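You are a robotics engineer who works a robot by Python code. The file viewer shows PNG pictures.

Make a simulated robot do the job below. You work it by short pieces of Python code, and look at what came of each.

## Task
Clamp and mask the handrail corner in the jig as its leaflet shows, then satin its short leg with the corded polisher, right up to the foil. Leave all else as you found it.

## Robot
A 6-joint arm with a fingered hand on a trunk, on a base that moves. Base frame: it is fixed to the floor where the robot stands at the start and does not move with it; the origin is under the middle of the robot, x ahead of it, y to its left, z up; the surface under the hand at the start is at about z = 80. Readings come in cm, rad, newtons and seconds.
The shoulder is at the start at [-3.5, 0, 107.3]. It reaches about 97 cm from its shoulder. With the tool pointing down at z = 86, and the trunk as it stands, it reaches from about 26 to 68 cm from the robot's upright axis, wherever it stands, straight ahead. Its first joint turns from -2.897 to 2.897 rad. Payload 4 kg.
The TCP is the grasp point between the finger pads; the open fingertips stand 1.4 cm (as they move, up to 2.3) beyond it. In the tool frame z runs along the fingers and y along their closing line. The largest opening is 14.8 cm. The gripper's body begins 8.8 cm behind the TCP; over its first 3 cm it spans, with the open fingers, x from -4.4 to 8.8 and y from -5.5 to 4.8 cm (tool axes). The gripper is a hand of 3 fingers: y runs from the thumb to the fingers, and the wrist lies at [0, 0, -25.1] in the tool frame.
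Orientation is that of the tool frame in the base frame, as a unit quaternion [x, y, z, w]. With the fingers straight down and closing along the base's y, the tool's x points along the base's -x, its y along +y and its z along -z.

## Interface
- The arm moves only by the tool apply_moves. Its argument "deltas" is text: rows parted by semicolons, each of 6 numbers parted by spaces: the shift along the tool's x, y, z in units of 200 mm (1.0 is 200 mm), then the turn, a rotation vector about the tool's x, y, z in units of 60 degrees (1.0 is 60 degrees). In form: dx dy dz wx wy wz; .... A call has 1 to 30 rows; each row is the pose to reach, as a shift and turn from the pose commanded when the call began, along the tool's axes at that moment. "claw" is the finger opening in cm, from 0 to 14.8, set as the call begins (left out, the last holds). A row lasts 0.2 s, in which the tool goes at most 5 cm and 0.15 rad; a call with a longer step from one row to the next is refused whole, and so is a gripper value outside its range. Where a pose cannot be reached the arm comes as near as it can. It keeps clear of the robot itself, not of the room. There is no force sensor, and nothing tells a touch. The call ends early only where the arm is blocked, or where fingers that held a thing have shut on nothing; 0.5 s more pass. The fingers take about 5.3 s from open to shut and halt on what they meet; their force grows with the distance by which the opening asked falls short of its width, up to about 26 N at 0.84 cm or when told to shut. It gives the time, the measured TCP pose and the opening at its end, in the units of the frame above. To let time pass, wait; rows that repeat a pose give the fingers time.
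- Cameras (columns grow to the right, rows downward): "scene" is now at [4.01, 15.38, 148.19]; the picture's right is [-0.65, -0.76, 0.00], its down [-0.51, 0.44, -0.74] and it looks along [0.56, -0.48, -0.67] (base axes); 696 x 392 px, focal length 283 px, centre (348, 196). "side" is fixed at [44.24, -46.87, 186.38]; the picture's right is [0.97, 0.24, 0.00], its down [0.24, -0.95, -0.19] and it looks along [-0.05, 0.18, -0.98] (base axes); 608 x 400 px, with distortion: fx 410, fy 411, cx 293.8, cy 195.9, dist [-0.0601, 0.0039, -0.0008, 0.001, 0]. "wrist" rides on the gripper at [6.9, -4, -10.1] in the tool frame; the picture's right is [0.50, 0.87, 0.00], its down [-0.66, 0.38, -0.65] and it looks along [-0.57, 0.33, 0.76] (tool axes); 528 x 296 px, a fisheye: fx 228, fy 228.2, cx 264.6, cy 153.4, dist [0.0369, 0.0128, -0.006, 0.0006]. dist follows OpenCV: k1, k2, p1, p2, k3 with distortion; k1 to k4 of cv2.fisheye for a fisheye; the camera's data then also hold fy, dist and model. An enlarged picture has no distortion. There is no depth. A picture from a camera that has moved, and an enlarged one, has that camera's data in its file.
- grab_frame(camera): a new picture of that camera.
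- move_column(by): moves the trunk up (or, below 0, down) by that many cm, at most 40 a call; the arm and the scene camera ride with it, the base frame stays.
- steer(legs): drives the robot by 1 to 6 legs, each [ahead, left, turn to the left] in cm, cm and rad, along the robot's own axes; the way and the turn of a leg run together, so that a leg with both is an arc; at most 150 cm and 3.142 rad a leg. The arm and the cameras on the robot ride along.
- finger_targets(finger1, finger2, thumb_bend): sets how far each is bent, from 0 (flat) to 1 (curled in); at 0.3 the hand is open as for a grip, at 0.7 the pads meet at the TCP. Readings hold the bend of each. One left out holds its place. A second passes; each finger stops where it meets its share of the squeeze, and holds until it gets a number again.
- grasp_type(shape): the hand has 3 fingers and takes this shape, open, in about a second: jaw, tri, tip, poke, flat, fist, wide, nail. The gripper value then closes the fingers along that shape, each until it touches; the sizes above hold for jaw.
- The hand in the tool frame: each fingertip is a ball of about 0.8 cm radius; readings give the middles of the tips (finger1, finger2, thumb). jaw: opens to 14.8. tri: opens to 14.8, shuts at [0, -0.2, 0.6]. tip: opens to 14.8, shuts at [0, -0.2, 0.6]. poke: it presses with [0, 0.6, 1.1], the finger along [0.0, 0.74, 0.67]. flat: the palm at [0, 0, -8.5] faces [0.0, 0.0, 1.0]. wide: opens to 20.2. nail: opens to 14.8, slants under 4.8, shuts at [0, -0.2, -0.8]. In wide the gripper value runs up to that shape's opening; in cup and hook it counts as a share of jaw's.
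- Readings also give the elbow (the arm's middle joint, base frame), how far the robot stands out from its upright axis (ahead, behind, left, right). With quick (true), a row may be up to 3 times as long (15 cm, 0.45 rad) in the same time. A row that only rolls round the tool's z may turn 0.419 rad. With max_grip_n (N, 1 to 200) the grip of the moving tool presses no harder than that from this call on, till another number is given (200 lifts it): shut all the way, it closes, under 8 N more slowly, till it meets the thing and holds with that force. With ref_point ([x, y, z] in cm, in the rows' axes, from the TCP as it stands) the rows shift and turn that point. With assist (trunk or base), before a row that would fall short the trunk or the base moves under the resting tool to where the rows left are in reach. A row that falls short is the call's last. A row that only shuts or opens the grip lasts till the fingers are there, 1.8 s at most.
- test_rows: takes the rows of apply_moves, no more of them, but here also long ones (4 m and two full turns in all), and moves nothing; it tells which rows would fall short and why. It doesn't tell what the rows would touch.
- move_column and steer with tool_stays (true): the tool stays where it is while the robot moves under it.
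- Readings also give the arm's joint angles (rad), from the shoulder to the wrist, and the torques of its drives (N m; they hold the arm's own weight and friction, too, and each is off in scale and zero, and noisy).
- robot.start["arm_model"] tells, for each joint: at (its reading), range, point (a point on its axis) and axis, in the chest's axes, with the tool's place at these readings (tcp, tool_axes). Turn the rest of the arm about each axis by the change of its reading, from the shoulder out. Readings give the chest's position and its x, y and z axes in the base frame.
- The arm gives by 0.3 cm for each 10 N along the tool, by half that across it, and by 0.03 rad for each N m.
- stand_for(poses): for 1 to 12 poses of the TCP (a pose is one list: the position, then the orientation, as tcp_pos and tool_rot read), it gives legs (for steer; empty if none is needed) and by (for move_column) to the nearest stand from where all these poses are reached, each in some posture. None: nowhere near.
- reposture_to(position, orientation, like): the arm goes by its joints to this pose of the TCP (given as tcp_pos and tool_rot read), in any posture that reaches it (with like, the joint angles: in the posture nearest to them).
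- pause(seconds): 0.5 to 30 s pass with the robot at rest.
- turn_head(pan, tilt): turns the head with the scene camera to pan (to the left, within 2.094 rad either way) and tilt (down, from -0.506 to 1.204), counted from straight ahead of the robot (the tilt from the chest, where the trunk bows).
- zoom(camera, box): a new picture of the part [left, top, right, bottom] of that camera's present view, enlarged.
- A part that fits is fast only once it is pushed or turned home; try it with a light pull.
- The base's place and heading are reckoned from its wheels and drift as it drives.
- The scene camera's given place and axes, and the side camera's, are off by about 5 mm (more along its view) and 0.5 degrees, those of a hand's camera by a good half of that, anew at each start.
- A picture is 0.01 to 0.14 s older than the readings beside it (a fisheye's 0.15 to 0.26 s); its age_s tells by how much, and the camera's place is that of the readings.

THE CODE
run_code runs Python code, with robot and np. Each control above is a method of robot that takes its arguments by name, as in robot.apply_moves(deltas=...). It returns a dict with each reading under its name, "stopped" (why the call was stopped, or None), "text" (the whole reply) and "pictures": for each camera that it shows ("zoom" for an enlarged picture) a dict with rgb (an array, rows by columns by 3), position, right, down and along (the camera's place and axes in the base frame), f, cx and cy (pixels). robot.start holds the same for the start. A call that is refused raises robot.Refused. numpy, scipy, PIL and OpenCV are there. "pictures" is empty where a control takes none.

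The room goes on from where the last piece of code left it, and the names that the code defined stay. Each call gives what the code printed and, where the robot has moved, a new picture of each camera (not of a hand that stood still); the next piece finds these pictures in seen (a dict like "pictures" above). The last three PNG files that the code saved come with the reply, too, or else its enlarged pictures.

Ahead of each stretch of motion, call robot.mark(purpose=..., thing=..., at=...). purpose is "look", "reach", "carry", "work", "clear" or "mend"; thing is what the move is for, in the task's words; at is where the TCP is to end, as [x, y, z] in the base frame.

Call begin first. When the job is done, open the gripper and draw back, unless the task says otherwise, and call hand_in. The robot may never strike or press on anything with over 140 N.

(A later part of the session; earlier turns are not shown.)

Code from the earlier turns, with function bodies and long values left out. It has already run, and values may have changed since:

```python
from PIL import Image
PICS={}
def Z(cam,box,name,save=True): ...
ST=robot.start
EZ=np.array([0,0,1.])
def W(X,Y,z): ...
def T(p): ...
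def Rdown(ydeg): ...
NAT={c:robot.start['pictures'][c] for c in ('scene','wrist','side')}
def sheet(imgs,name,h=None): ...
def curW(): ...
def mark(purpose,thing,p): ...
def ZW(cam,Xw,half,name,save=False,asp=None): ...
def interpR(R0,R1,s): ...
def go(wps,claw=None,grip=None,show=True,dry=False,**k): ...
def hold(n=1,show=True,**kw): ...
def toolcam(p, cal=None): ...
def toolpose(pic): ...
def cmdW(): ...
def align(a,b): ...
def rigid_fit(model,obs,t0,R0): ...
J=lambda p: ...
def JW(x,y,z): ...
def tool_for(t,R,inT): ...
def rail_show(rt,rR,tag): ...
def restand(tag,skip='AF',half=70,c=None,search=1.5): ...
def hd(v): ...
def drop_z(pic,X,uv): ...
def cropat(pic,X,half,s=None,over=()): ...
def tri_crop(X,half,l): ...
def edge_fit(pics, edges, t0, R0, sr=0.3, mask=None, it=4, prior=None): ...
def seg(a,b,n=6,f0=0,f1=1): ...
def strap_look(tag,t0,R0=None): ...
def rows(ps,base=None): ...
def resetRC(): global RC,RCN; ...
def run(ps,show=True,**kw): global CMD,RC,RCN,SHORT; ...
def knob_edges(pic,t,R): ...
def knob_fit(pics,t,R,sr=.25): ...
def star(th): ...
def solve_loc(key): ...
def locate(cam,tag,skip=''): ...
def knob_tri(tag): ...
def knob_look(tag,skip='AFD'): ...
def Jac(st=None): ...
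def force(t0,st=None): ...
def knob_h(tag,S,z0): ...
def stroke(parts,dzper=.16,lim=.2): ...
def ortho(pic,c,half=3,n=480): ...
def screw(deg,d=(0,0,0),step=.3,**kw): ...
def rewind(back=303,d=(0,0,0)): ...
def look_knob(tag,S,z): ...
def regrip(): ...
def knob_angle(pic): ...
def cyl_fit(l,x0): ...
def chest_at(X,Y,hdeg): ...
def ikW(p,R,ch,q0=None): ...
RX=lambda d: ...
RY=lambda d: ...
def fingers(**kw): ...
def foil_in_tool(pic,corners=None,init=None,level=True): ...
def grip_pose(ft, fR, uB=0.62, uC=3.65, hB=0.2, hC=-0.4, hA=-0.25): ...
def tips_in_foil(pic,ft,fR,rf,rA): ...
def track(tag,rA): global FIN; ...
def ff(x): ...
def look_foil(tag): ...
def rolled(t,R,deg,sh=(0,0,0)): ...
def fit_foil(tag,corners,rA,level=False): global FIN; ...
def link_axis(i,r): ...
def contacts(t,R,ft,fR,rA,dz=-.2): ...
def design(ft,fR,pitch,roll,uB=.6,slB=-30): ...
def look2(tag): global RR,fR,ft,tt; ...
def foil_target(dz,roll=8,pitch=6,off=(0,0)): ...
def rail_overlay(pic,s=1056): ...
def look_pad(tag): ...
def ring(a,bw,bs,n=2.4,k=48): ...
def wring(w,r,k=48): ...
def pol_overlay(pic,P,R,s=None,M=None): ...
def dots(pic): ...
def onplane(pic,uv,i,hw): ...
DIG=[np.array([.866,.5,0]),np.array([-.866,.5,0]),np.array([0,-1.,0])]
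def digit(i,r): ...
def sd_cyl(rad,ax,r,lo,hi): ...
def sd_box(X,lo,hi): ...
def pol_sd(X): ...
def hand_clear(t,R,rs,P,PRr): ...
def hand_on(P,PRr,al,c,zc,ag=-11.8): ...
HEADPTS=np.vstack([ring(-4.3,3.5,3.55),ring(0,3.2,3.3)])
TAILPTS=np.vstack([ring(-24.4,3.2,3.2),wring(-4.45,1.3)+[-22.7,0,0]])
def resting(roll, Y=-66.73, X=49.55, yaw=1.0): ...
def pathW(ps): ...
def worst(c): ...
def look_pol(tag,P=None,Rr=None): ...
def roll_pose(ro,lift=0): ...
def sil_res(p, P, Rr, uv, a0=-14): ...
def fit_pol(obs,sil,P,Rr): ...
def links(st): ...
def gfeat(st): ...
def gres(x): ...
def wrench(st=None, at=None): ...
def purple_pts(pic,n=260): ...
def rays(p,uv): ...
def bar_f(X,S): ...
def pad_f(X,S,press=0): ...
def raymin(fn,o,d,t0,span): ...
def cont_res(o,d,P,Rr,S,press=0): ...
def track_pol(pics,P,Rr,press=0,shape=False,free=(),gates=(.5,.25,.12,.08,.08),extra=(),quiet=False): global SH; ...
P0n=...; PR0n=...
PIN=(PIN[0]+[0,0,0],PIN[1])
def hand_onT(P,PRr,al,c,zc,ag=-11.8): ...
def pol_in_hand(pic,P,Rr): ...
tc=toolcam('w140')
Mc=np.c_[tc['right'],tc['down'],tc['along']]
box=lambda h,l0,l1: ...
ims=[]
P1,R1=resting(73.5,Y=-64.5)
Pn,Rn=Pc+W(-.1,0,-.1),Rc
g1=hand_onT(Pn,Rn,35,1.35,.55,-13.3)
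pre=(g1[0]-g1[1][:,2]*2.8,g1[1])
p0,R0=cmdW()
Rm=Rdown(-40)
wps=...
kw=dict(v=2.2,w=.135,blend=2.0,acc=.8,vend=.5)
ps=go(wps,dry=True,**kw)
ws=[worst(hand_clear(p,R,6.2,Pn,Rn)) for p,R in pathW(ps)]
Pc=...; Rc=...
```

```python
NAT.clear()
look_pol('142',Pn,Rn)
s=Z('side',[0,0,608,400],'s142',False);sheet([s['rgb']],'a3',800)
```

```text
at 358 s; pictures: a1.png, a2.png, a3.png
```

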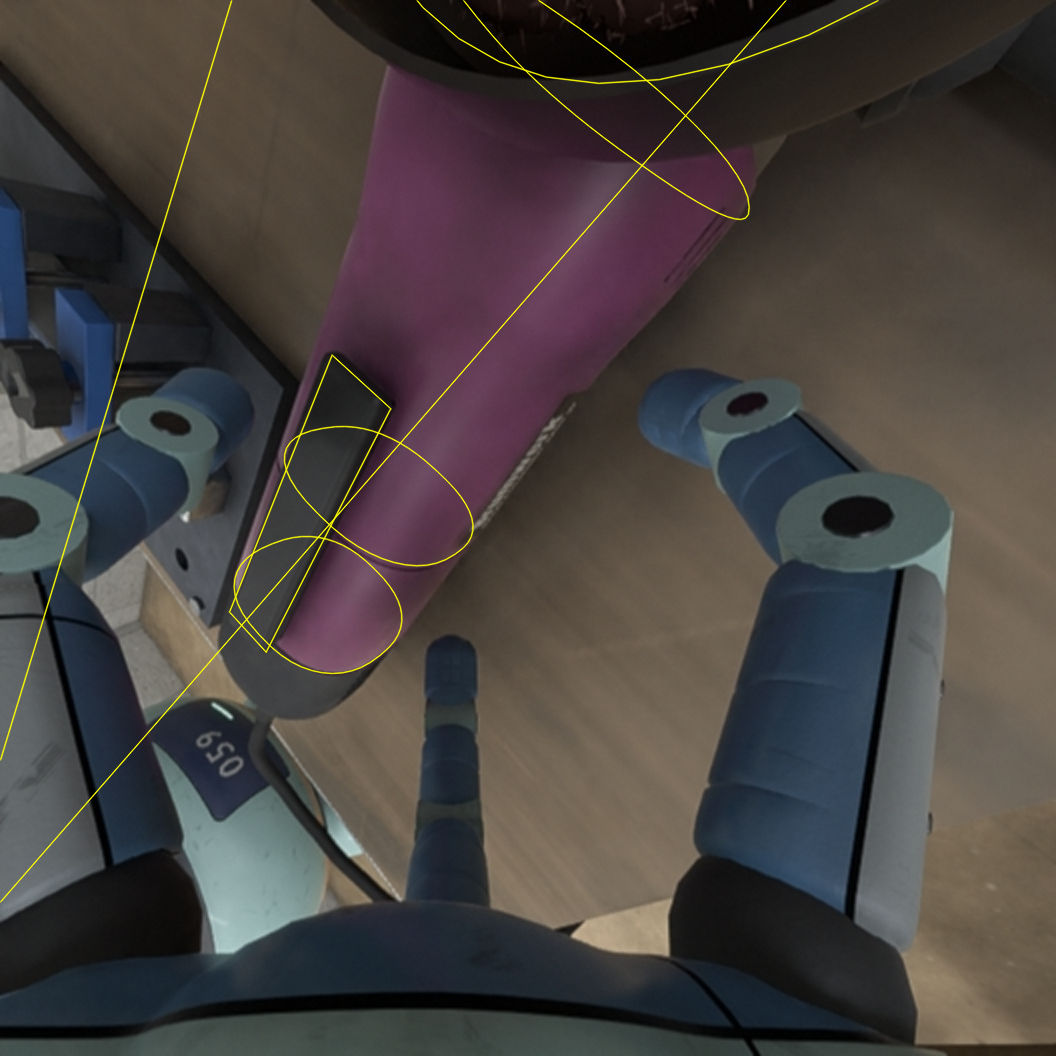

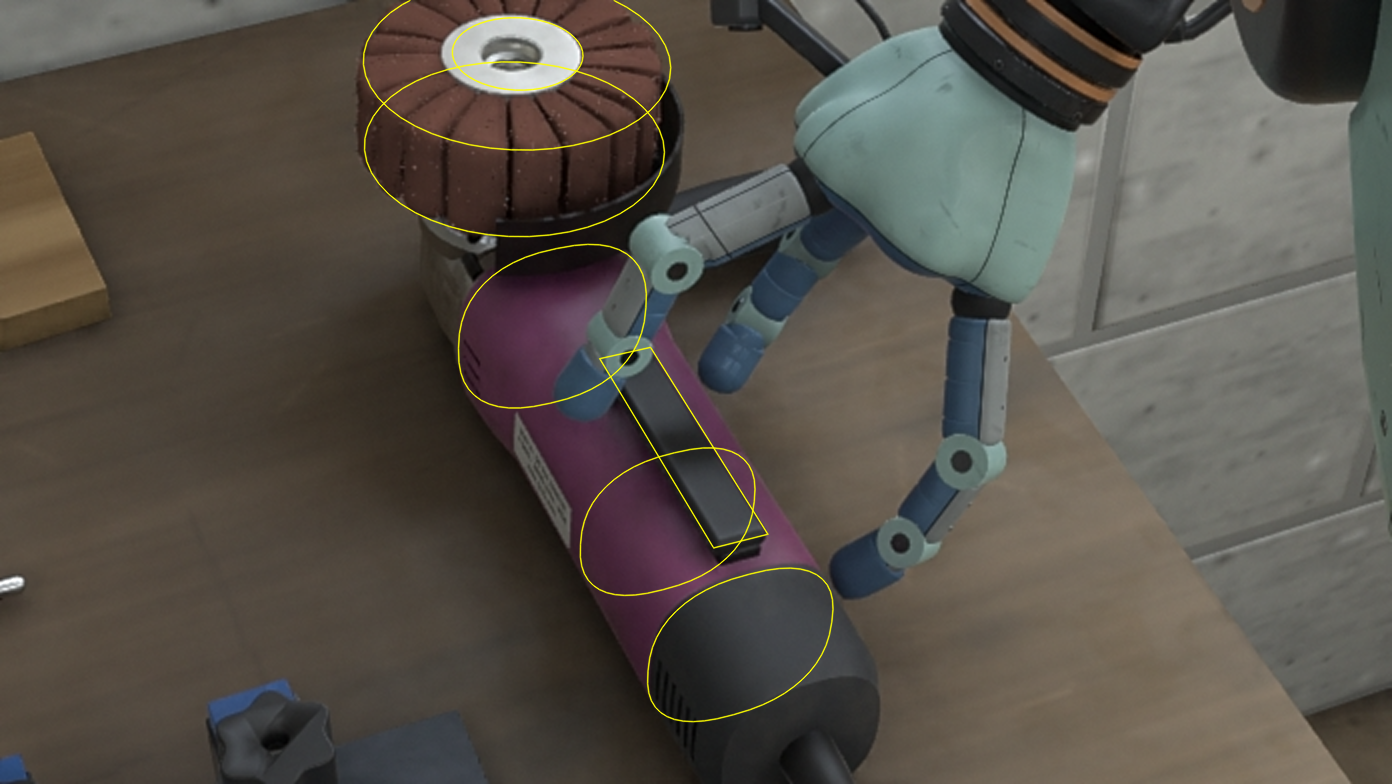

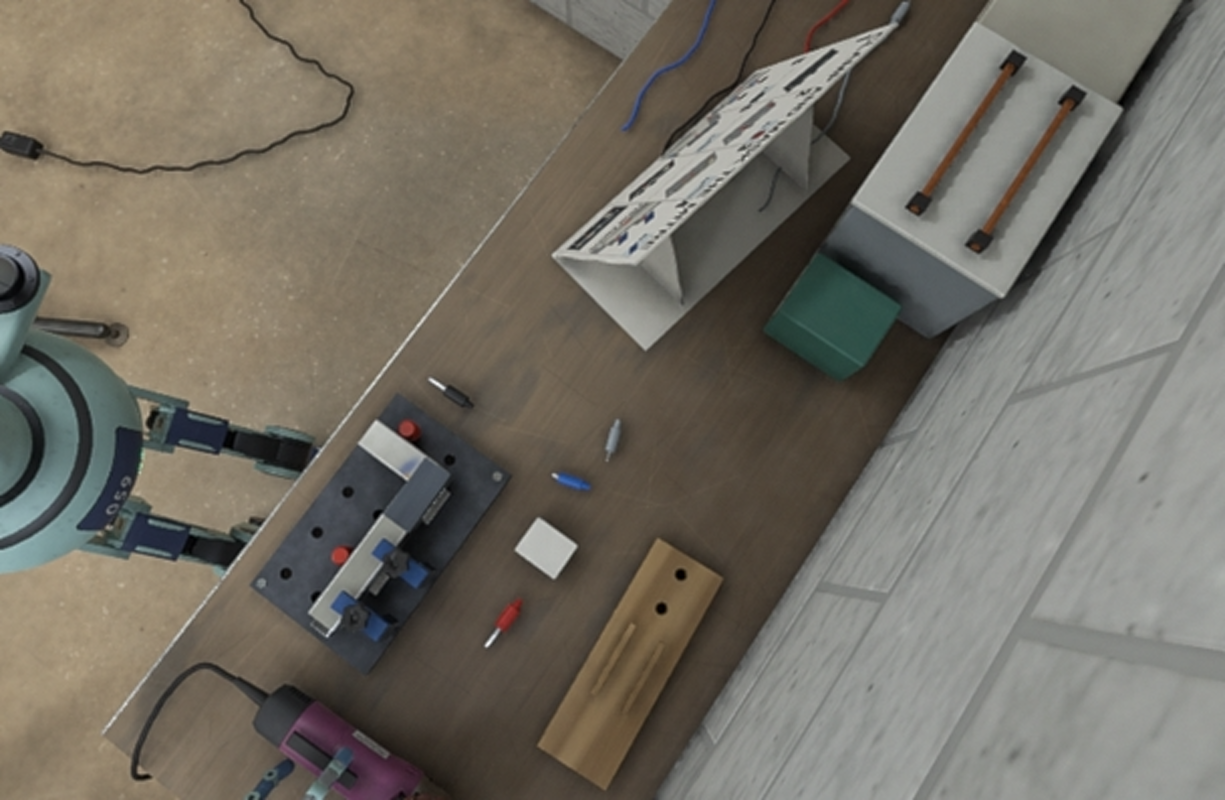

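```python
print(list(PICS.keys()))
s=Z('scene',[0,0,696,392],'full142',False);sheet([s['rgb']],'a1',784)
import os;print([f for f in os.listdir('.') if f.endswith('.png')])
```

```text
['w2', 's1', 's2', 's3', 's4', 'c1', 'c2', 'c3', 'c4', 'w1', 's5', 's6', 's7', 'tip0_0', 'tip0_1', 'tip0_2', 's_pins', 'c_pins', 's_foil', 'c_foil', 'w3', 'w4', 'c10', 'w10', 'c11', 'c12', 'w11', 'c13', 'tip1_0', 'tip1_1', 'tip1_2', 'd_f1d', 'd_f1m', 'd_thd', 'd_thm', 'w12', 'w12b', 'w13', 'w14', 'c14', 'c14b', 'w14b', 'w15', 'c15', 'w15b', 'w16', 'c16', 'w16b', 'c16z', 'c17z', 'w17', 'c18z', 'w18', 'c19z', 'w19', 'w20B', 'w20D', 'c20B', 'c20C', 'c20D', 'c20E', 'c20F', 'c20G', 'c20H', 'c20z', 'w20', 'w21B', 'w21D', 'c21B', 'c21C', 'c21D', 'c21E', 'c21F', 'c21G', 'c21H', 'c21z', 'w21', 'w22', 'w23', 'w24B', 'w24C', 'w24D', 'w24E', 'w24F', 'w24H', 'c24B', 'c24C', 'c24D', 'c24E', 'c24G', 'c24H', 'c24z', 'w24', 'w25B', 'w25C', 'w25D', 'w25E', 'w25H', 'c25B', 'c25C', 'c25D', 'c25E', 'c25G', 'c25H', 'c25z', 'w25', 'w26B', 'w26C', 'w26D', 'w26E', 'w26H', 'c26B', 'c26C', 'c26D', 'c26E', 'c26G', 'c26H', 'c26z', 'w26', 'w27C', 'w27E', 'w27H', 'c27B', 'c27C', 'c27D', 'c27E', 'c27G', 'c27H', 'c27z', 'w27', 'w28C', 'w28E', 'w28H', 'c28B', 'c28C', 'c28D', 'c28E', 'c28G', 'c28z', 'w28', 's30', 'c30', 'w30', 's31', 'w31', 'w32', 'c32', 's32', 'w33B', 'w33C', 'w33D', 'w33E', 'c33B', 'c33C', 'c33D', 'c33E', 'c33G', 'c33H', 'w33', 'c33', 's33', 'r1side0', 'r1side1', 'r1side2', 'r1scene0', 'r1scene1', 'r1scene2', 'c34B', 'c34C', 'c34E', 'c34G', 'c34H', 'c34', 's34', 'r2side0', 'r2side1', 'r2side2', 'r2scene0', 'r2scene1', 'r2scene2', 'c35B', 'c35C', 'c35E', 'c35G', 'c35H', 'r3side0', 'r3side1', 'r3side2', 'r3scene0', 'r3scene1', 'r3scene2', 'c40', 'w40', 'c41', 'sock', 'w42', 'w43B', 'w43C', 'w43D', 'w43E',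 'w43G', 'w43H', 'c43B', 'c43C', 'c43D', 'c43E', 'c43G', 'c43H', 'w43', 'c43', 'w44B', 'w44C', 'w44E', 'w44G', 'w44H', 'c44B', 'c44C', 'c44D', 'c44E', 'c44G', 'c44H', 'w44', 'c44', 'w45B', 'w45C', 'w45E', 'w45G', 'w45H', 'c45B', 'c45C', 'c45D', 'c45E', 'c45G', 'c45H', 'w45', 'c45', 'w46B', 'w46C', 'w46E', 'w46G', 'w46H', 'c46B', 'c46C', 'c46D', 'c46E', 'c46G', 'c46H', 'w46', 'c46', 'w47', 'c47', 'w48', 'w49', 'w50C', 'w50E', 'w50G', 'w50H', 'c50B', 'c50C', 'c50D', 'c50E', 'c50G', 'c50H', 'w50', 'c50', 'w51C', 'w51E', 'w51G', 'w51H', 'c51B', 'c51C', 'c51D', 'c51E', 'c51G', 'c51H', 'w51', 'c51', 'w52', 'c52', 's52', 'w53', 'w54B', 'w54C', 'w54E', 'c54B', 'c54C', 'c54D', 'c54E', 'c54G', 'c54H', 'w54', 'c54', 'w55B', 'w55C', 'w55E', 'c55B', 'c55C', 'c55D', 'c55E', 'c55G', 'c55H', 'w55', 'c55', 'w56B', 'w56C', 'w56E', 'c56B', 'c56C', 'c56D', 'c56E', 'c56G', 'c56H', 'w56', 'c56', 'w57B', 'w57C', 'w57E', 'c57B', 'c57C', 'c57D', 'c57E', 'c57G', 'c57H', 'w57', 'c57', 'w58G', 'w58H', 'c58B', 'c58C', 'c58D', 'c58E', 'c58G', 'c58H', 'w58', 'c58', 'c59B', 'c59C', 'c59D', 'c59E', 'c59G', 'c59H', 'c59', 'w59', 'c60B', 'c60C', 'c60D', 'c60E', 'c60G', 'c60H', 'c60', 'w60', 'c61B', 'c61C', 'c61D', 'c61E', 'c61G', 'c61H', 'c61', 'w61', 'c620B', 'c620C', 'c620D', 'c620E', 'c620G', 'c620H', 'c620', 'c621B', 'c621C', 'c621D', 'c621E', 'c621G', 'c621H', 'c621', 'c630B', 'c630C', 'c630D', 'c630E', 'c630G', 'c630H', 'c630', 'w63', 'w64', 'w65', 'w66', 's66', 'w67', 'w68', 'w69C', 'w69D', 'w69E', 'w69G', 'w69H', 'c69B', 'c69C', 'c69D', 'c69E', 'c69G', 'c69H', 'w69', 'c69', 'w70C', 'w70D', 'w70E', 'w70G', 'w70H', 'c70B', 'c70C', 'c70D', 'c70E', 'c70G', 'c70H', 'w70', 'c70', 'w71C', 'w71D', 'w71E', 'w71G', 'w71H', 'c71B', 'c71C', 'c71D', 'c71E', 'c71G', 'c71H', 'w71', 'c71', 'w72', 'c73B', 'c73C',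 'c73D', 'c73E', 'c73G', 'c73H', 'c73', 'w73', 'c740B', 'c740C', 'c740D', 'c740E', 'c740G', 'c740H', 'c740', 'c741B', 'c741C', 'c741D', 'c741E', 'c741G', 'c741H', 'c741', 'c742B', 'c742C', 'c742D', 'c742E', 'c742G', 'c742H', 'c742', 'w75', 'w76', 's_foil2', 'c_foil2', 'w77', 's77', 'w78', 'w79', 'c80', 'w80', 'w81', 'c81', 'w82', 'c82', 'w83', 'c83', 'w84', 'c84', 'w85', 'w86', 'c85', 'w87', 's87', 'w88', 'w89', 'c89', 'w90', 'c90', 's90', 'w91', 's91', 'c91', 'w92', 'c92', 'w93', 'w94', 'c94', 'w95', 'c95', 'w96', 'c96', 'w97', 'w98', 'w99', 'c99', 'w100', 'w101', 'c101', 'w102', 'c102', 'w103', 'c103', 'w104', 'c104', 'w105', 'c105', 'w106', 'c106', 'w107', 'c107', 'w108', 'c108', 'w108hB', 'w108hC', 'w108hD', 'w108hE', 'w109', 'c109', 'w109hB', 'w109hC', 'w109hD', 'w109hE', 'w110', 'c110', 'w111', 'c111', 'w111hB', 'w111hC', 'w111hD', 'w112', 'w113', 'w114', 'w115', 'c115', 'c116', 'c117', 'c118', 'w118', 'w118hB', 'w118hC', 'w118hD', 'w118hE', 'w120', 'c120', 's120', 'w121', 'c121', 'w121p', 'w122', 'c122', 'w122p', 'w123', 'c123', 'w123p', 'w124', 'c124', 'w124p', 'c125', 'c126', 'c127', 'c128hB', 'c128hC', 'c128hD', 'c128hE', 'c128hG', 'c128hH', 'c128', 'c129', 'w128', 's128', 'w130', 'c130', 'w130p', 'w131', 'c131', 'w132', 'c132', 'w133', 'c133', 'w134', 'c134', 'c135', 's135', 'w136', 'c136', 'w137', 'c137', 'c138hB', 'c138hC', 'c138hD', 'c138hE', 'c138hG', 'c138hH', 'c138', 's138', 's139', 'w140', 'c140', 'w141', 'c141', 'w142', 'c142', 's142']
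['s91.png', 'leaf2.png', 's3.png', 'a1.png', 'w84.png', 'w11.png', 'foil.png', 'c13.png', 's5.png', 'c34.png', 'c16z.png', 'c89.png', 'w13.png', 's_pins.png', 'a3.png', 's7.png', 'a2.png', 'w12.png', 's6.png', 'leaf.png', 'fit.png', 'c52.png', 'c83.png', 'c84.png', 's52.png', 'leaf1.png', 'c91.png', 's4.png', 's77.png', 's30.png', 's90.png', 'tips.png', 'c4.png', 'w63.png', 'w14.png', 'w82.png', 'c2.png', 'c32.png', 'c43.png', 'w47.png', 'w33.png', 'w42.png', 'w43.png', 's33.png', 'w4.png', 's34.png', 's_foil2.png', 'w30.png', 'c12.png', 's2.png', 'w90.png', 'c14.png', 'w31.png', 'sock.png', 's1.png', 'c81.png', 's32.png', 'c_foil2.png', 'c30.png', 'w52.png', 'w77.png', 'w32.png', 'c_pins.png', 'w48.png', 'w23.png', 'leaf4.png', 'c82.png', 'c41.png', 'c1.png', 'leaf3.png', 'c90.png', 'c3.png', 'w91.png', 'w81.png', 'c33.png', 'c47.png', 's31.png', 'leaf5.png', 'w3.png', 'w22.png', 'c11.png', 'fit2.png', 'w1.png', 's66.png', 'w83.png', 'w40.png']
at 358 s; pictures: a1.png
```

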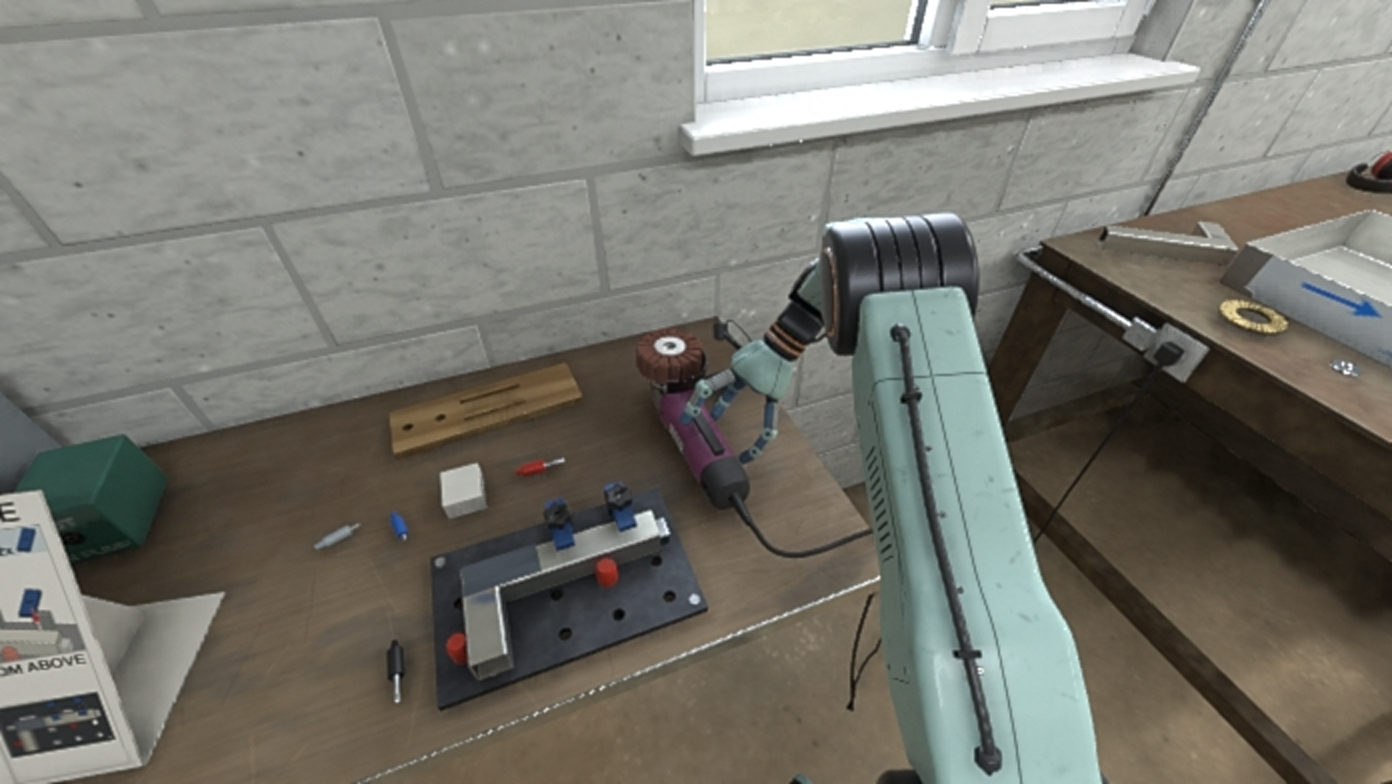

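View /leaf.png

```text
The path /leaf.png does not exist. Please provide a valid path.
```

```python
Image.open('leaf.png').save('a1.png');Image.open('leaf5.png').save('a2.png');sheet([PICS['c118']['rgb']],'a3',784)
print(os.getcwd())
print('PIN',PIN)
print(wrench())
```

```text
/workdir/runs/start0
PIN (array([-3.836, 11.272,  1.533]), array([[-0.453, -0.097, -0.886],
       [ 0.891, -0.02 , -0.454],
       [ 0.026, -0.995,  0.096]]))
(array([-0.9,  0.1,  0.2]), array([ -5., -18., -13.]))
at 358 s; pictures: a1.png, a2.png, a3.png
```

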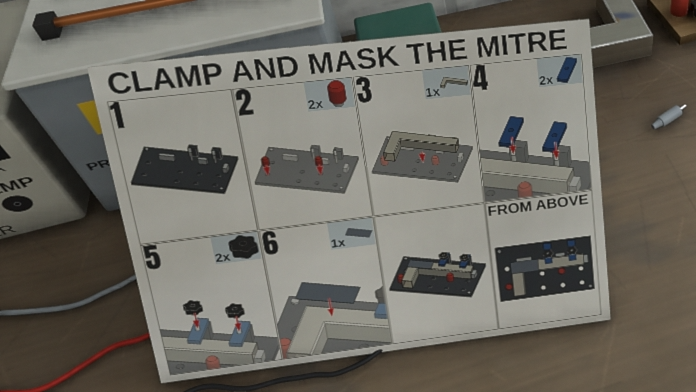

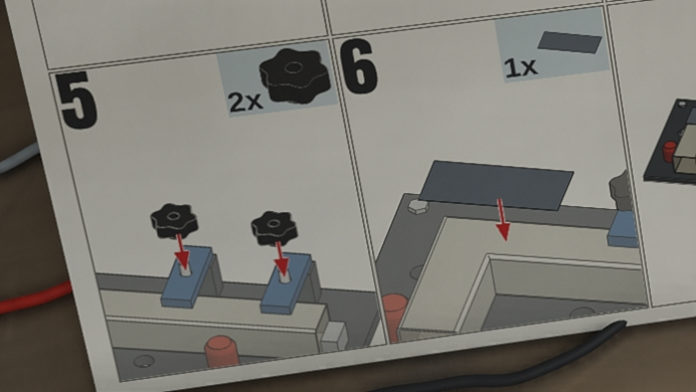

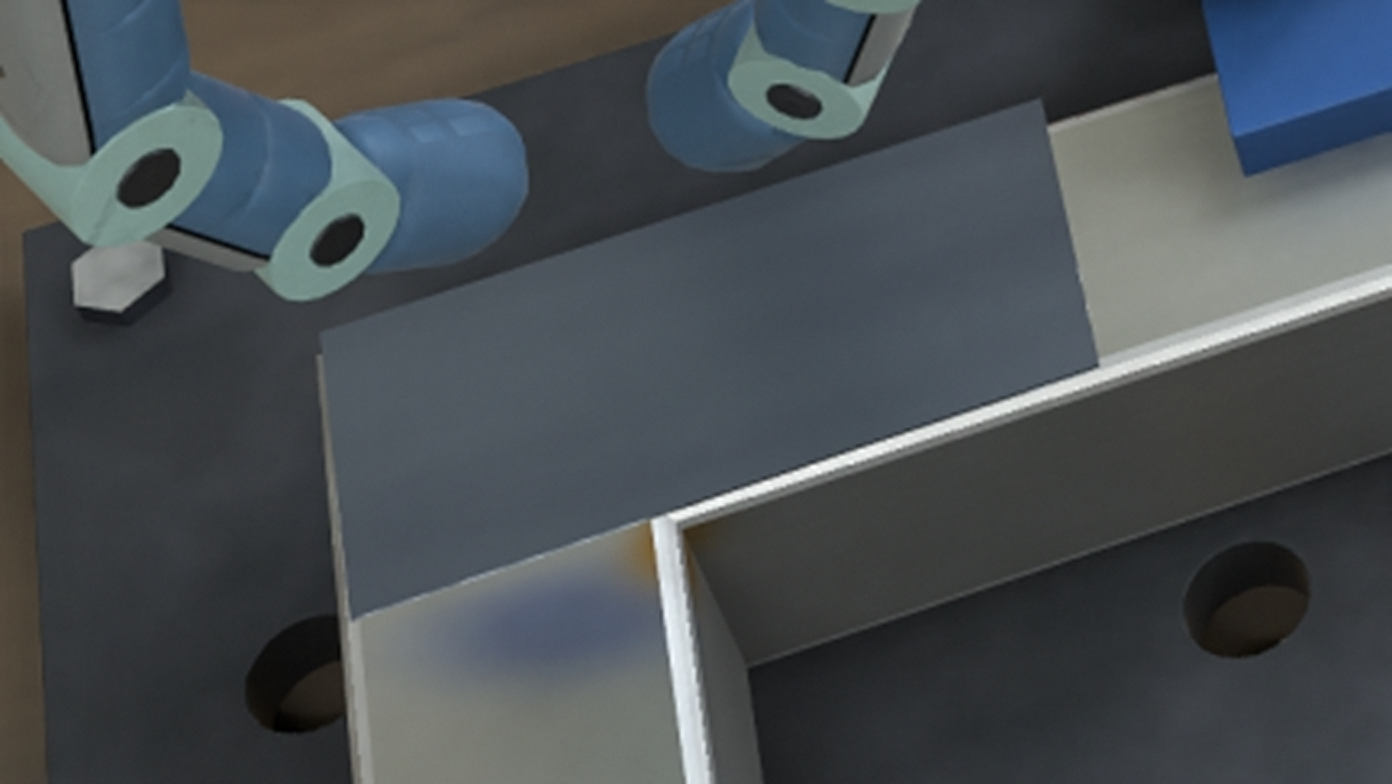

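```python
p,R=cmdW();pm,Rm=curW()
print(T(p),T(g1[0]),R.T@(g1[0]-p))
for d in [2.0,2.3,2.5]:
    for rs in [6.0,5.0,4.5]:
        print(d,rs,hand_clear(pm+Rm[:,2]*d,Rm,[rs,rs,6.0],Pc,Rc))
print(DIG)
print(ST['fingertips'],ST['bend'])
for ro in [-4,10,25,40,55,65,73.5]:
    P_,R_=roll_pose(ro);print(ro,T(P_-R_[:,0]*11.8),T(R_[:,0]))
```

```text
[ 48.301 -69.94   85.606] [ 48.14  -68.161  83.45 ] [0.  0.  2.8]
2.0 6.0 {'f1': {'barrel': 0.43, 'table': 0.48}, 'f2': {'barrel': 0.21, 'table': 1.04}, 'th': {'barrel': 0.66, 'paddle': 0.99}, 'body': {}, 'cam': {'wheel': 0.87}}
2.0 5.0 {'f1': {'barrel': -0.06, 'table': 0.84}, 'f2': {'barrel': -0.26, 'table': 1.3}, 'th': {'barrel': 0.66, 'paddle': 0.99}, 'body': {}, 'cam': {'wheel': 0.87}}
2.0 4.5 {'f1': {'barrel': -0.32, 'table': 1.02}, 'f2': {'barrel': -0.5, 'table': 1.44}, 'th': {'barrel': 0.66, 'paddle': 0.99}, 'body': {}, 'cam': {'wheel': 0.87}}
2.3 6.0 {'f1': {'barrel': 0.42, 'table': 0.24}, 'f2': {'barrel': 0.17, 'table': 0.8}, 'th': {'barrel': 0.66, 'paddle': 1.01}, 'body': {}, 'cam': {'wheel': 0.62}}
2.3 5.0 {'f1': {'barrel': -0.08, 'table': 0.6}, 'f2': {'barrel': -0.31, 'table': 1.07}, 'th': {'barrel': 0.66, 'paddle': 1.01}, 'body': {}, 'cam': {'wheel': 0.62}}
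2.3 4.5 {'f1': {'barrel': -0.34, 'table': 0.78}, 'f2': {'barrel': -0.54, 'table': 1.2}, 'th': {'barrel': 0.66, 'paddle': 1.01}, 'body': {}, 'cam': {'wheel': 0.62}}
2.5 6.0 {'f1': {'barrel': 0.42, 'table': 0.09}, 'f2': {'barrel': 0.16, 'table': 0.65}, 'th': {'barrel': 0.67, 'paddle': 1.04}, 'body': {}, 'cam': {'wheel': 0.45}}
2.5 5.0 {'f1': {'barrel': -0.08, 'table': 0.45}, 'f2': {'barrel': -0.32, 'table': 0.92}, 'th': {'barrel': 0.67, 'paddle': 1.04}, 'body': {}, 'cam': {'wheel': 0.45}}
2.5 4.5 {'f1': {'barrel': -0.34, 'table': 0.63}, 'f2': {'barrel': -0.55, 'table': 1.05}, 'th': {'barrel': 0.67, 'paddle': 1.04}, 'body': {}, 'cam': {'wheel': 0.45}}
[array([0.866, 0.5  , 0.   ]), array([-0.866,  0.5  ,  0.   ]), array([ 0., -1.,  0.])]
[[5.18, 2.99, 0.57], [-5.2, 2.99, 0.58], [0.01, -6.04, 0.61]] [0.42, 0.41, 0.43]
-4 [ 49.55  -66.73   83.931] [ 0.998  0.017 -0.057]
10 [ 49.55  -66.423  83.979] [ 0.998  0.017 -0.058]
25 [ 49.55  -66.094  84.03 ] [ 0.999  0.017 -0.051]
40 [ 49.55  -65.765  83.932] [ 0.999  0.017 -0.029]
55 [ 49.55  -65.436  83.681] [1.    0.017 0.006]
65 [ 49.55  -65.216  83.552] [1.    0.017 0.018]
73.5 [ 49.55  -65.03   83.501] [1.    0.017 0.018]
at 358 s; pictures: none, as the robot has not moved
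```

```python
p,R=cmdW();tgt=p+R[:,2]*2.3
mark('reach','corded polisher',tgt)
go([(tgt,R)],v=1.0);print(wrench())
hold(2,claw=5.5);print(wrench())
look_pol('143',Pc,Rc)
P2,R2=track_pol(['w143'],Pc,Rc);PIN=pol_in_hand('w143',P2,R2)
```

```text
rows 3 max err 0.00 qmin [0.707 0.884 0.    1.262 0.736 1.3   0.809] qmax [0.725 0.894 0.    1.286 0.749 1.334 0.82 ] qend [0.707 0.894 0.    1.286 0.749 1.3   0.809]
t 358.5 stopped None | TCP(table) [ 48.274 -68.595  83.75 ] head -91.3 z-axis [-0.055  0.628 -0.776] meas-cmd [ 0.106 -0.116 -0.085] rot err [-0.01   0.002 -0.002] w 10.43
  tips [[5.19, 2.89, 0.6], [-5.2, 2.99, 0.58], [0.01, -6.04, 0.61]] bend [0.42, 0.41, 0.43]
  q [0.703, 0.897, 0.0, 1.278, 0.745, 1.295, 0.813] tq [4.08, -23.33, -1.36, -4.4, 0.58, 0.48, -0.02] chest [-33.01, -54.54, 107.79] base [-26.49, -54.89, -0.024]
(array([ 1.9, -0.5,  0.3]), array([11., 47., 42.]))
t 360.0 stopped None | TCP(table) [ 48.4   -68.729  83.77 ] head -91.3 z-axis [-0.057  0.628 -0.776] meas-cmd [ 0.233 -0.249 -0.065] rot err [-0.01   0.    -0.001] w 6.62
  tips [[1.1, 2.07, -0.13], [-1.16, 2.11, -0.07], [0.0, -5.28, 0.62]] bend [0.66, 0.65, 0.46]
  q [0.703, 0.894, 0.0, 1.278, 0.74, 1.292, 0.817] tq [1.12, -23.01, -1.44, -3.63, 1.12, 1.14, 0.02] chest [-33.02, -54.56, 107.79] base [-26.49, -54.9, -0.024]
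(array([ 2.5, -5.5,  0.5]), array([20., 44., 44.]))
res 0.015 {'w143': [100, 51, 24]} axis@grip [ 49.45  -66.811  83.891] a [ 1.     0.017 -0.022] roll -3.2
in hand: a_g -12.94 alpha 35.7 c 1.62 zc 1.14 pitch -1.5 yaw 1.2
at 360 s; pictures: scene, wrist, side, a1.png, a2.png
```

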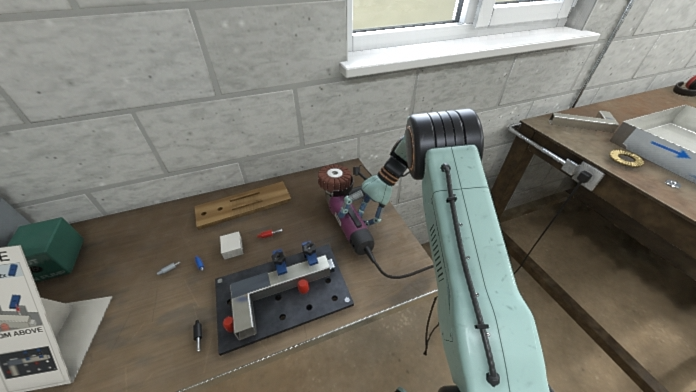

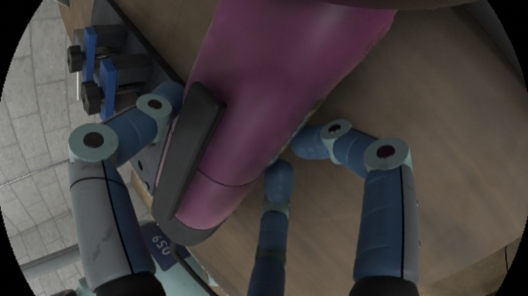

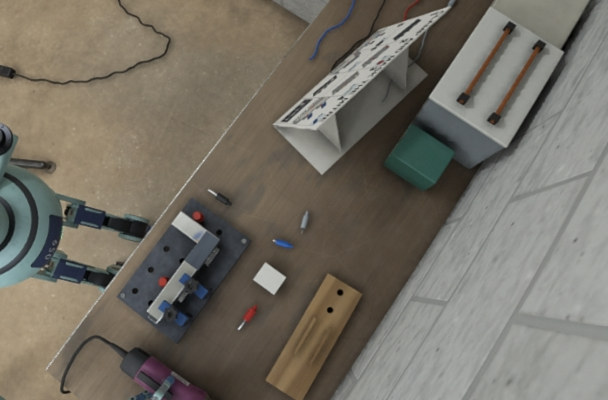

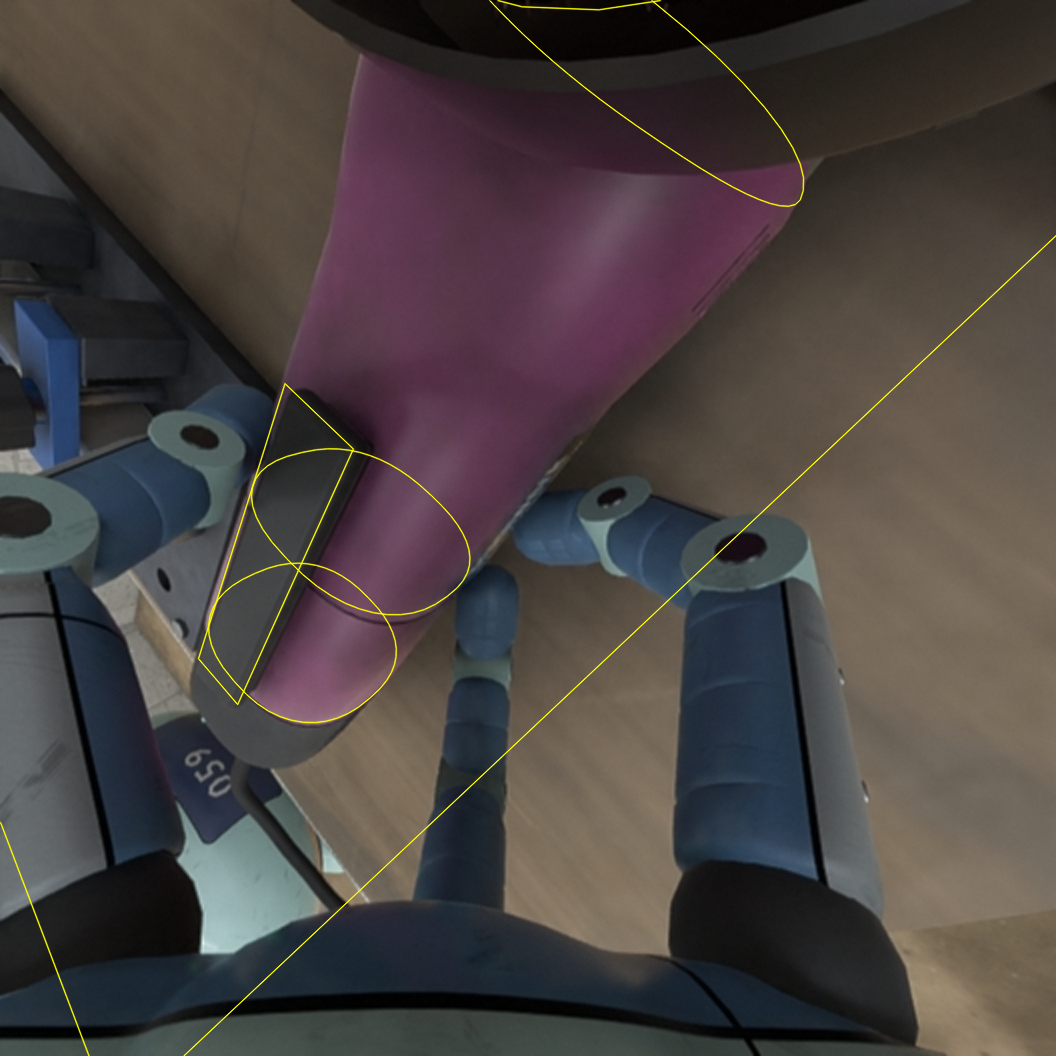

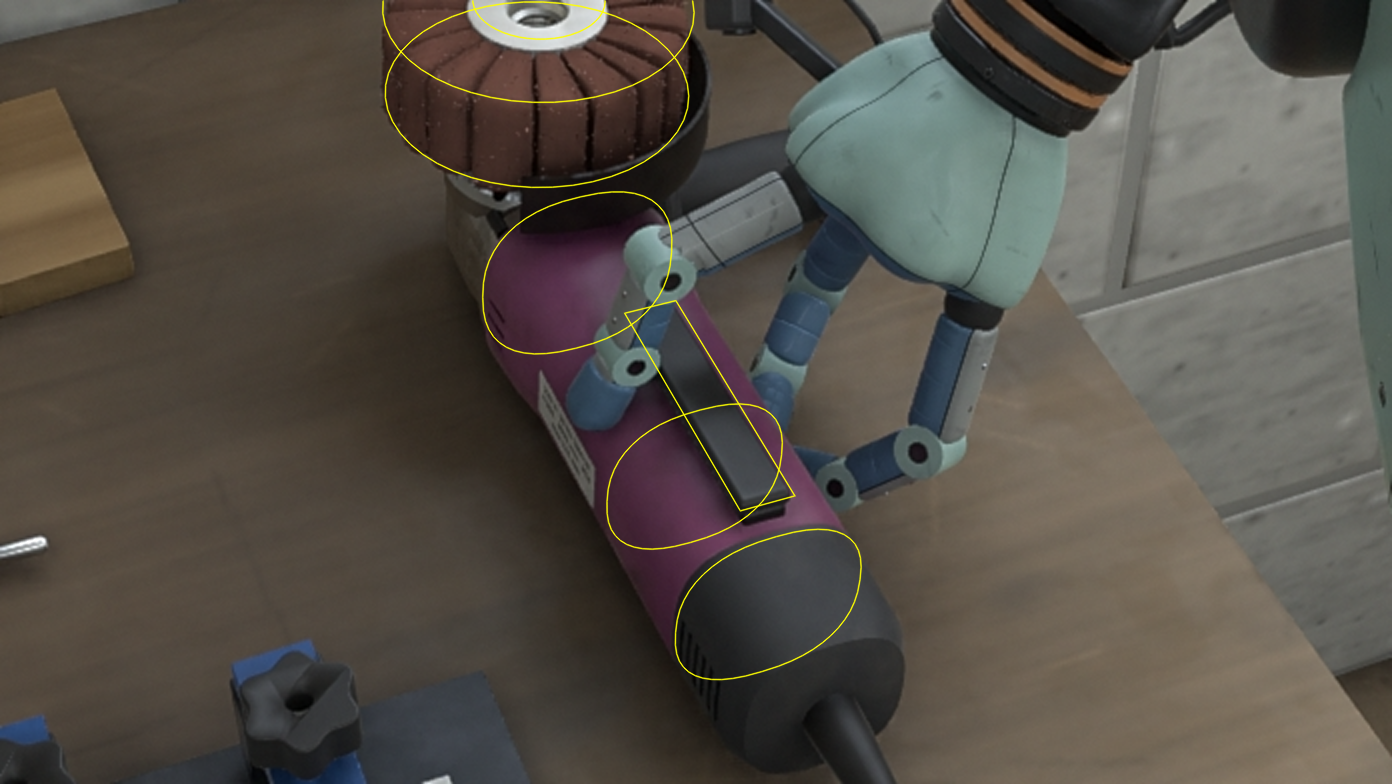

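```python
def roll_pose(ro,lift=0):
    P,Rr=resting(ro,Y=-66.73+3.0*(ro+4)/77.5);return P+EZ*lift,Rr
Pa,Ra=roll_pose(-4);p,R=cmdW();p=p+W(0.1,-0.15,0)
PINc=(R.T@(Pa-p),R.T@Ra)
wp=[tool_for(*roll_pose(ro,l),PINc) for ro,l in [(4,.15),(14,.3),(24,.35),(34,.35)]]
for w_ in wp: print(T(w_[0]),T(w_[1][:,2]),T(w_[1][:,0]))
go(wp+[tool_for(*roll_pose(73.5,0),PINc)],dry=True)
mark('work','corded polisher',tool_for(*roll_pose(73.5,0),PINc)[0])
go(wp,v=1.0,w=.07);print(wrench())
t,R=curW();Pe,Re=t+R@PIN[0],R@PIN[1]
look_pol('144',Pe,Re)
P2,R2=track_pol(['w144'],Pe,Re);PIN2=pol_in_hand('w144',P2,R2)
```

```text
[ 48.284 -68.324  84.247] [-0.06   0.522 -0.851] [ 0.998  0.021 -0.058]
[ 48.302 -67.892  84.796] [-0.063  0.366 -0.929] [ 0.998  0.021 -0.059]
[ 48.314 -67.405  85.175] [-0.057  0.199 -0.978] [ 0.998  0.02  -0.054]
[ 48.312 -66.864  85.412] [-0.042  0.026 -0.999] [ 0.999  0.02  -0.041]
rows 16 max err 0.00 qmin [ 0.108  0.634  0.     1.294 -0.752  0.851  0.819] qmax [0.701 0.883 0.    1.539 0.736 1.284 2.284] qend [ 0.108  0.72   0.     1.512 -0.752  1.039  2.284]
rows 10 max err 0.00 qmin [0.441 0.65  0.    1.303 0.12  0.893 0.83 ] qmax [0.694 0.872 0.    1.493 0.721 1.268 1.378] qend [0.441 0.65  0.    1.493 0.12  0.893 1.378]
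t 362.5 stopped None | TCP(table) [ 48.39  -67.105  85.67 ] head -88.6 z-axis [-0.037  0.031 -0.999] meas-cmd [ 0.08  -0.241  0.258] rot err [ 0.006  0.005 -0.006] w 6.61
  tips [[2.01, 2.22, 0.25], [-2.19, 2.11, 0.42], [0.01, -4.74, 0.52]] bend [0.6, 0.59, 0.47]
  q [0.447, 0.651, 0.0, 1.482, 0.127, 0.901, 1.365] tq [-2.22, -18.34, -1.61, -3.32, 1.72, 0.31, -0.11] chest [-33.11, -54.62, 107.8] base [-26.49, -54.89, -0.024]
(array([-0. , -8.1,  6.3]), array([-13.,   1.,  -8.]))
res 0.017 {'w144': [97, 35, 10]} axis@grip [ 49.666 -65.917  84.048] a [ 0.999 -0.009 -0.038] roll 36.1
in hand: a_g -13.04 alpha 37.4 c 1.14 zc 1.51 pitch -0.0 yaw -1.8
at 363 s; pictures: scene, wrist, side, a1.png, a2.png
```

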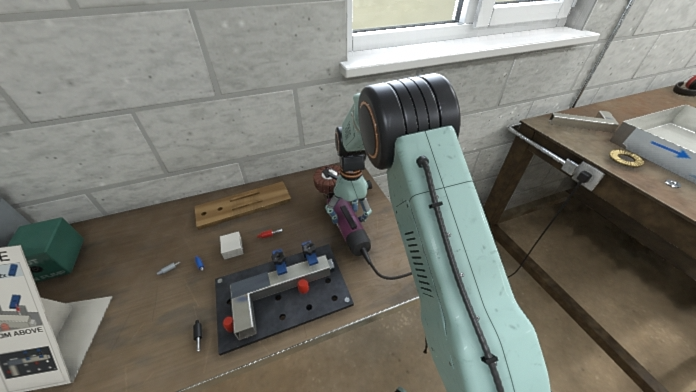

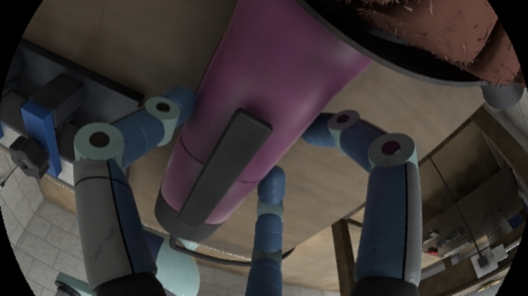

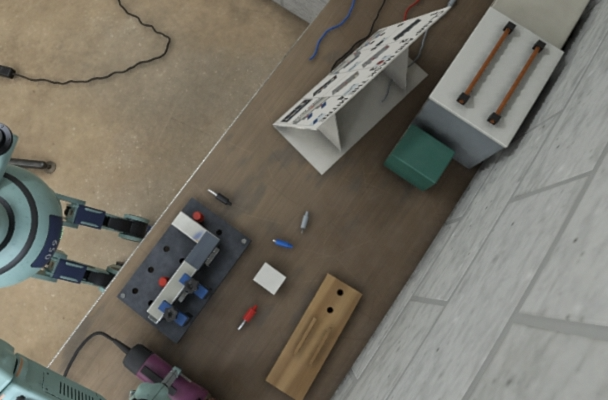

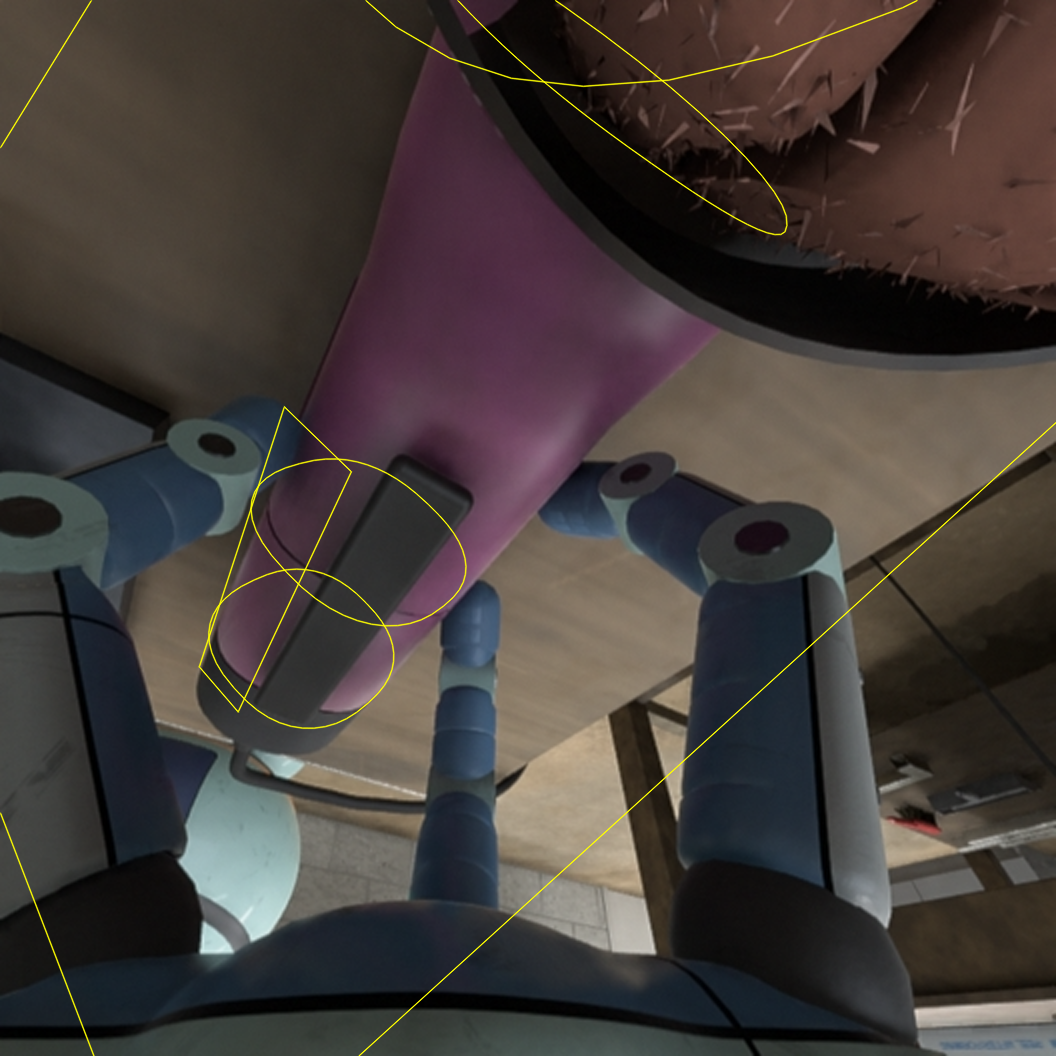

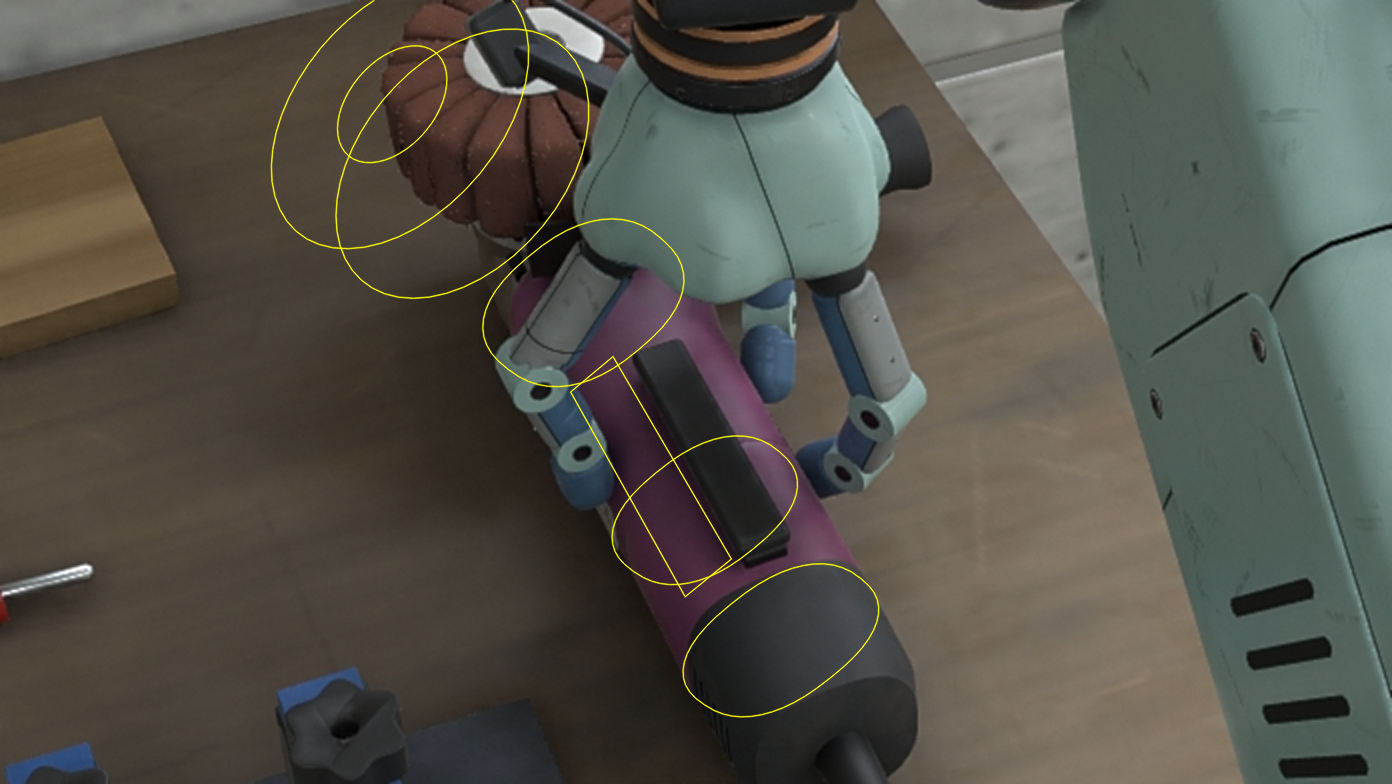

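```python
for ro in [2,6,10,14]:
    Pe,Re=resting(ro,Y=-66.0,X=49.6,yaw=0)
    P2,R2=track_pol(['w144'],Pe,Re);PIN2=pol_in_hand('w144',P2,R2)
    P3,R3=track_pol(['c144'],Pe,Re)
sheet([pol_overlay('w144',P2,R2,1056)],'a1');sheet([pol_overlay('c144',P3,R3,784)],'a2')
b=ZW('scene',P3-R3[:,0]*2,45,'c144h');sheet([b['rgb']],'a3',784)
print(HEADPTS.min(0),HEADPTS.max(0),TAILPTS.min(0),TAILPTS.max(0))
```

```text
res 0.015 {'w144': [93, 30, 17]} axis@grip [ 49.395 -65.756  83.943] a [ 1.     0.008 -0.015] roll 2.4
in hand: a_g -12.76 alpha 3.7 c 1.28 zc 1.65 pitch -1.3 yaw -0.8
res 0.011 {'c144': [67, 42, 36]} axis@grip [ 50.101 -66.13   83.127] a [ 0.998 -0.001 -0.062] roll 2.7
res 0.015 {'w144': [93, 30, 17]} axis@grip [ 49.395 -65.756  83.943] a [ 1.     0.008 -0.015] roll 2.4
in hand: a_g -12.76 alpha 3.7 c 1.28 zc 1.65 pitch -1.3 yaw -0.8
res 0.011 {'c144': [67, 42, 36]} axis@grip [ 50.101 -66.13   83.127] a [ 0.998 -0.001 -0.062] roll 2.7
res 0.015 {'w144': [95, 26, 14]} axis@grip [ 49.363 -65.828  83.948] a [ 1.     0.006 -0.021] roll 9.0
in hand: a_g -12.73 alpha 10.4 c 1.21 zc 1.64 pitch -0.9 yaw -0.9
res 0.011 {'c144': [67, 42, 36]} axis@grip [ 50.097 -66.129  83.131] a [ 0.998 -0.001 -0.062] roll 2.7
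res 0.015 {'w144': [96, 27, 11]} axis@grip [ 49.357 -65.83   83.946] a [ 1.     0.007 -0.022] roll 9.1
in hand: a_g -12.73 alpha 10.4 c 1.21 zc 1.64 pitch -0.9 yaw -0.9
res 0.012 {'c144': [67, 42, 36]} axis@grip [ 49.677 -65.988  83.549] a [ 0.997 -0.002 -0.071] roll 5.2
[-4.3  -3.5  -3.55] [0.   3.5  3.55] [-24.4   -4.45  -3.2 ] [-21.4   3.2   3.2]
at 363 s; pictures: a1.png, a2.png, a3.png
```

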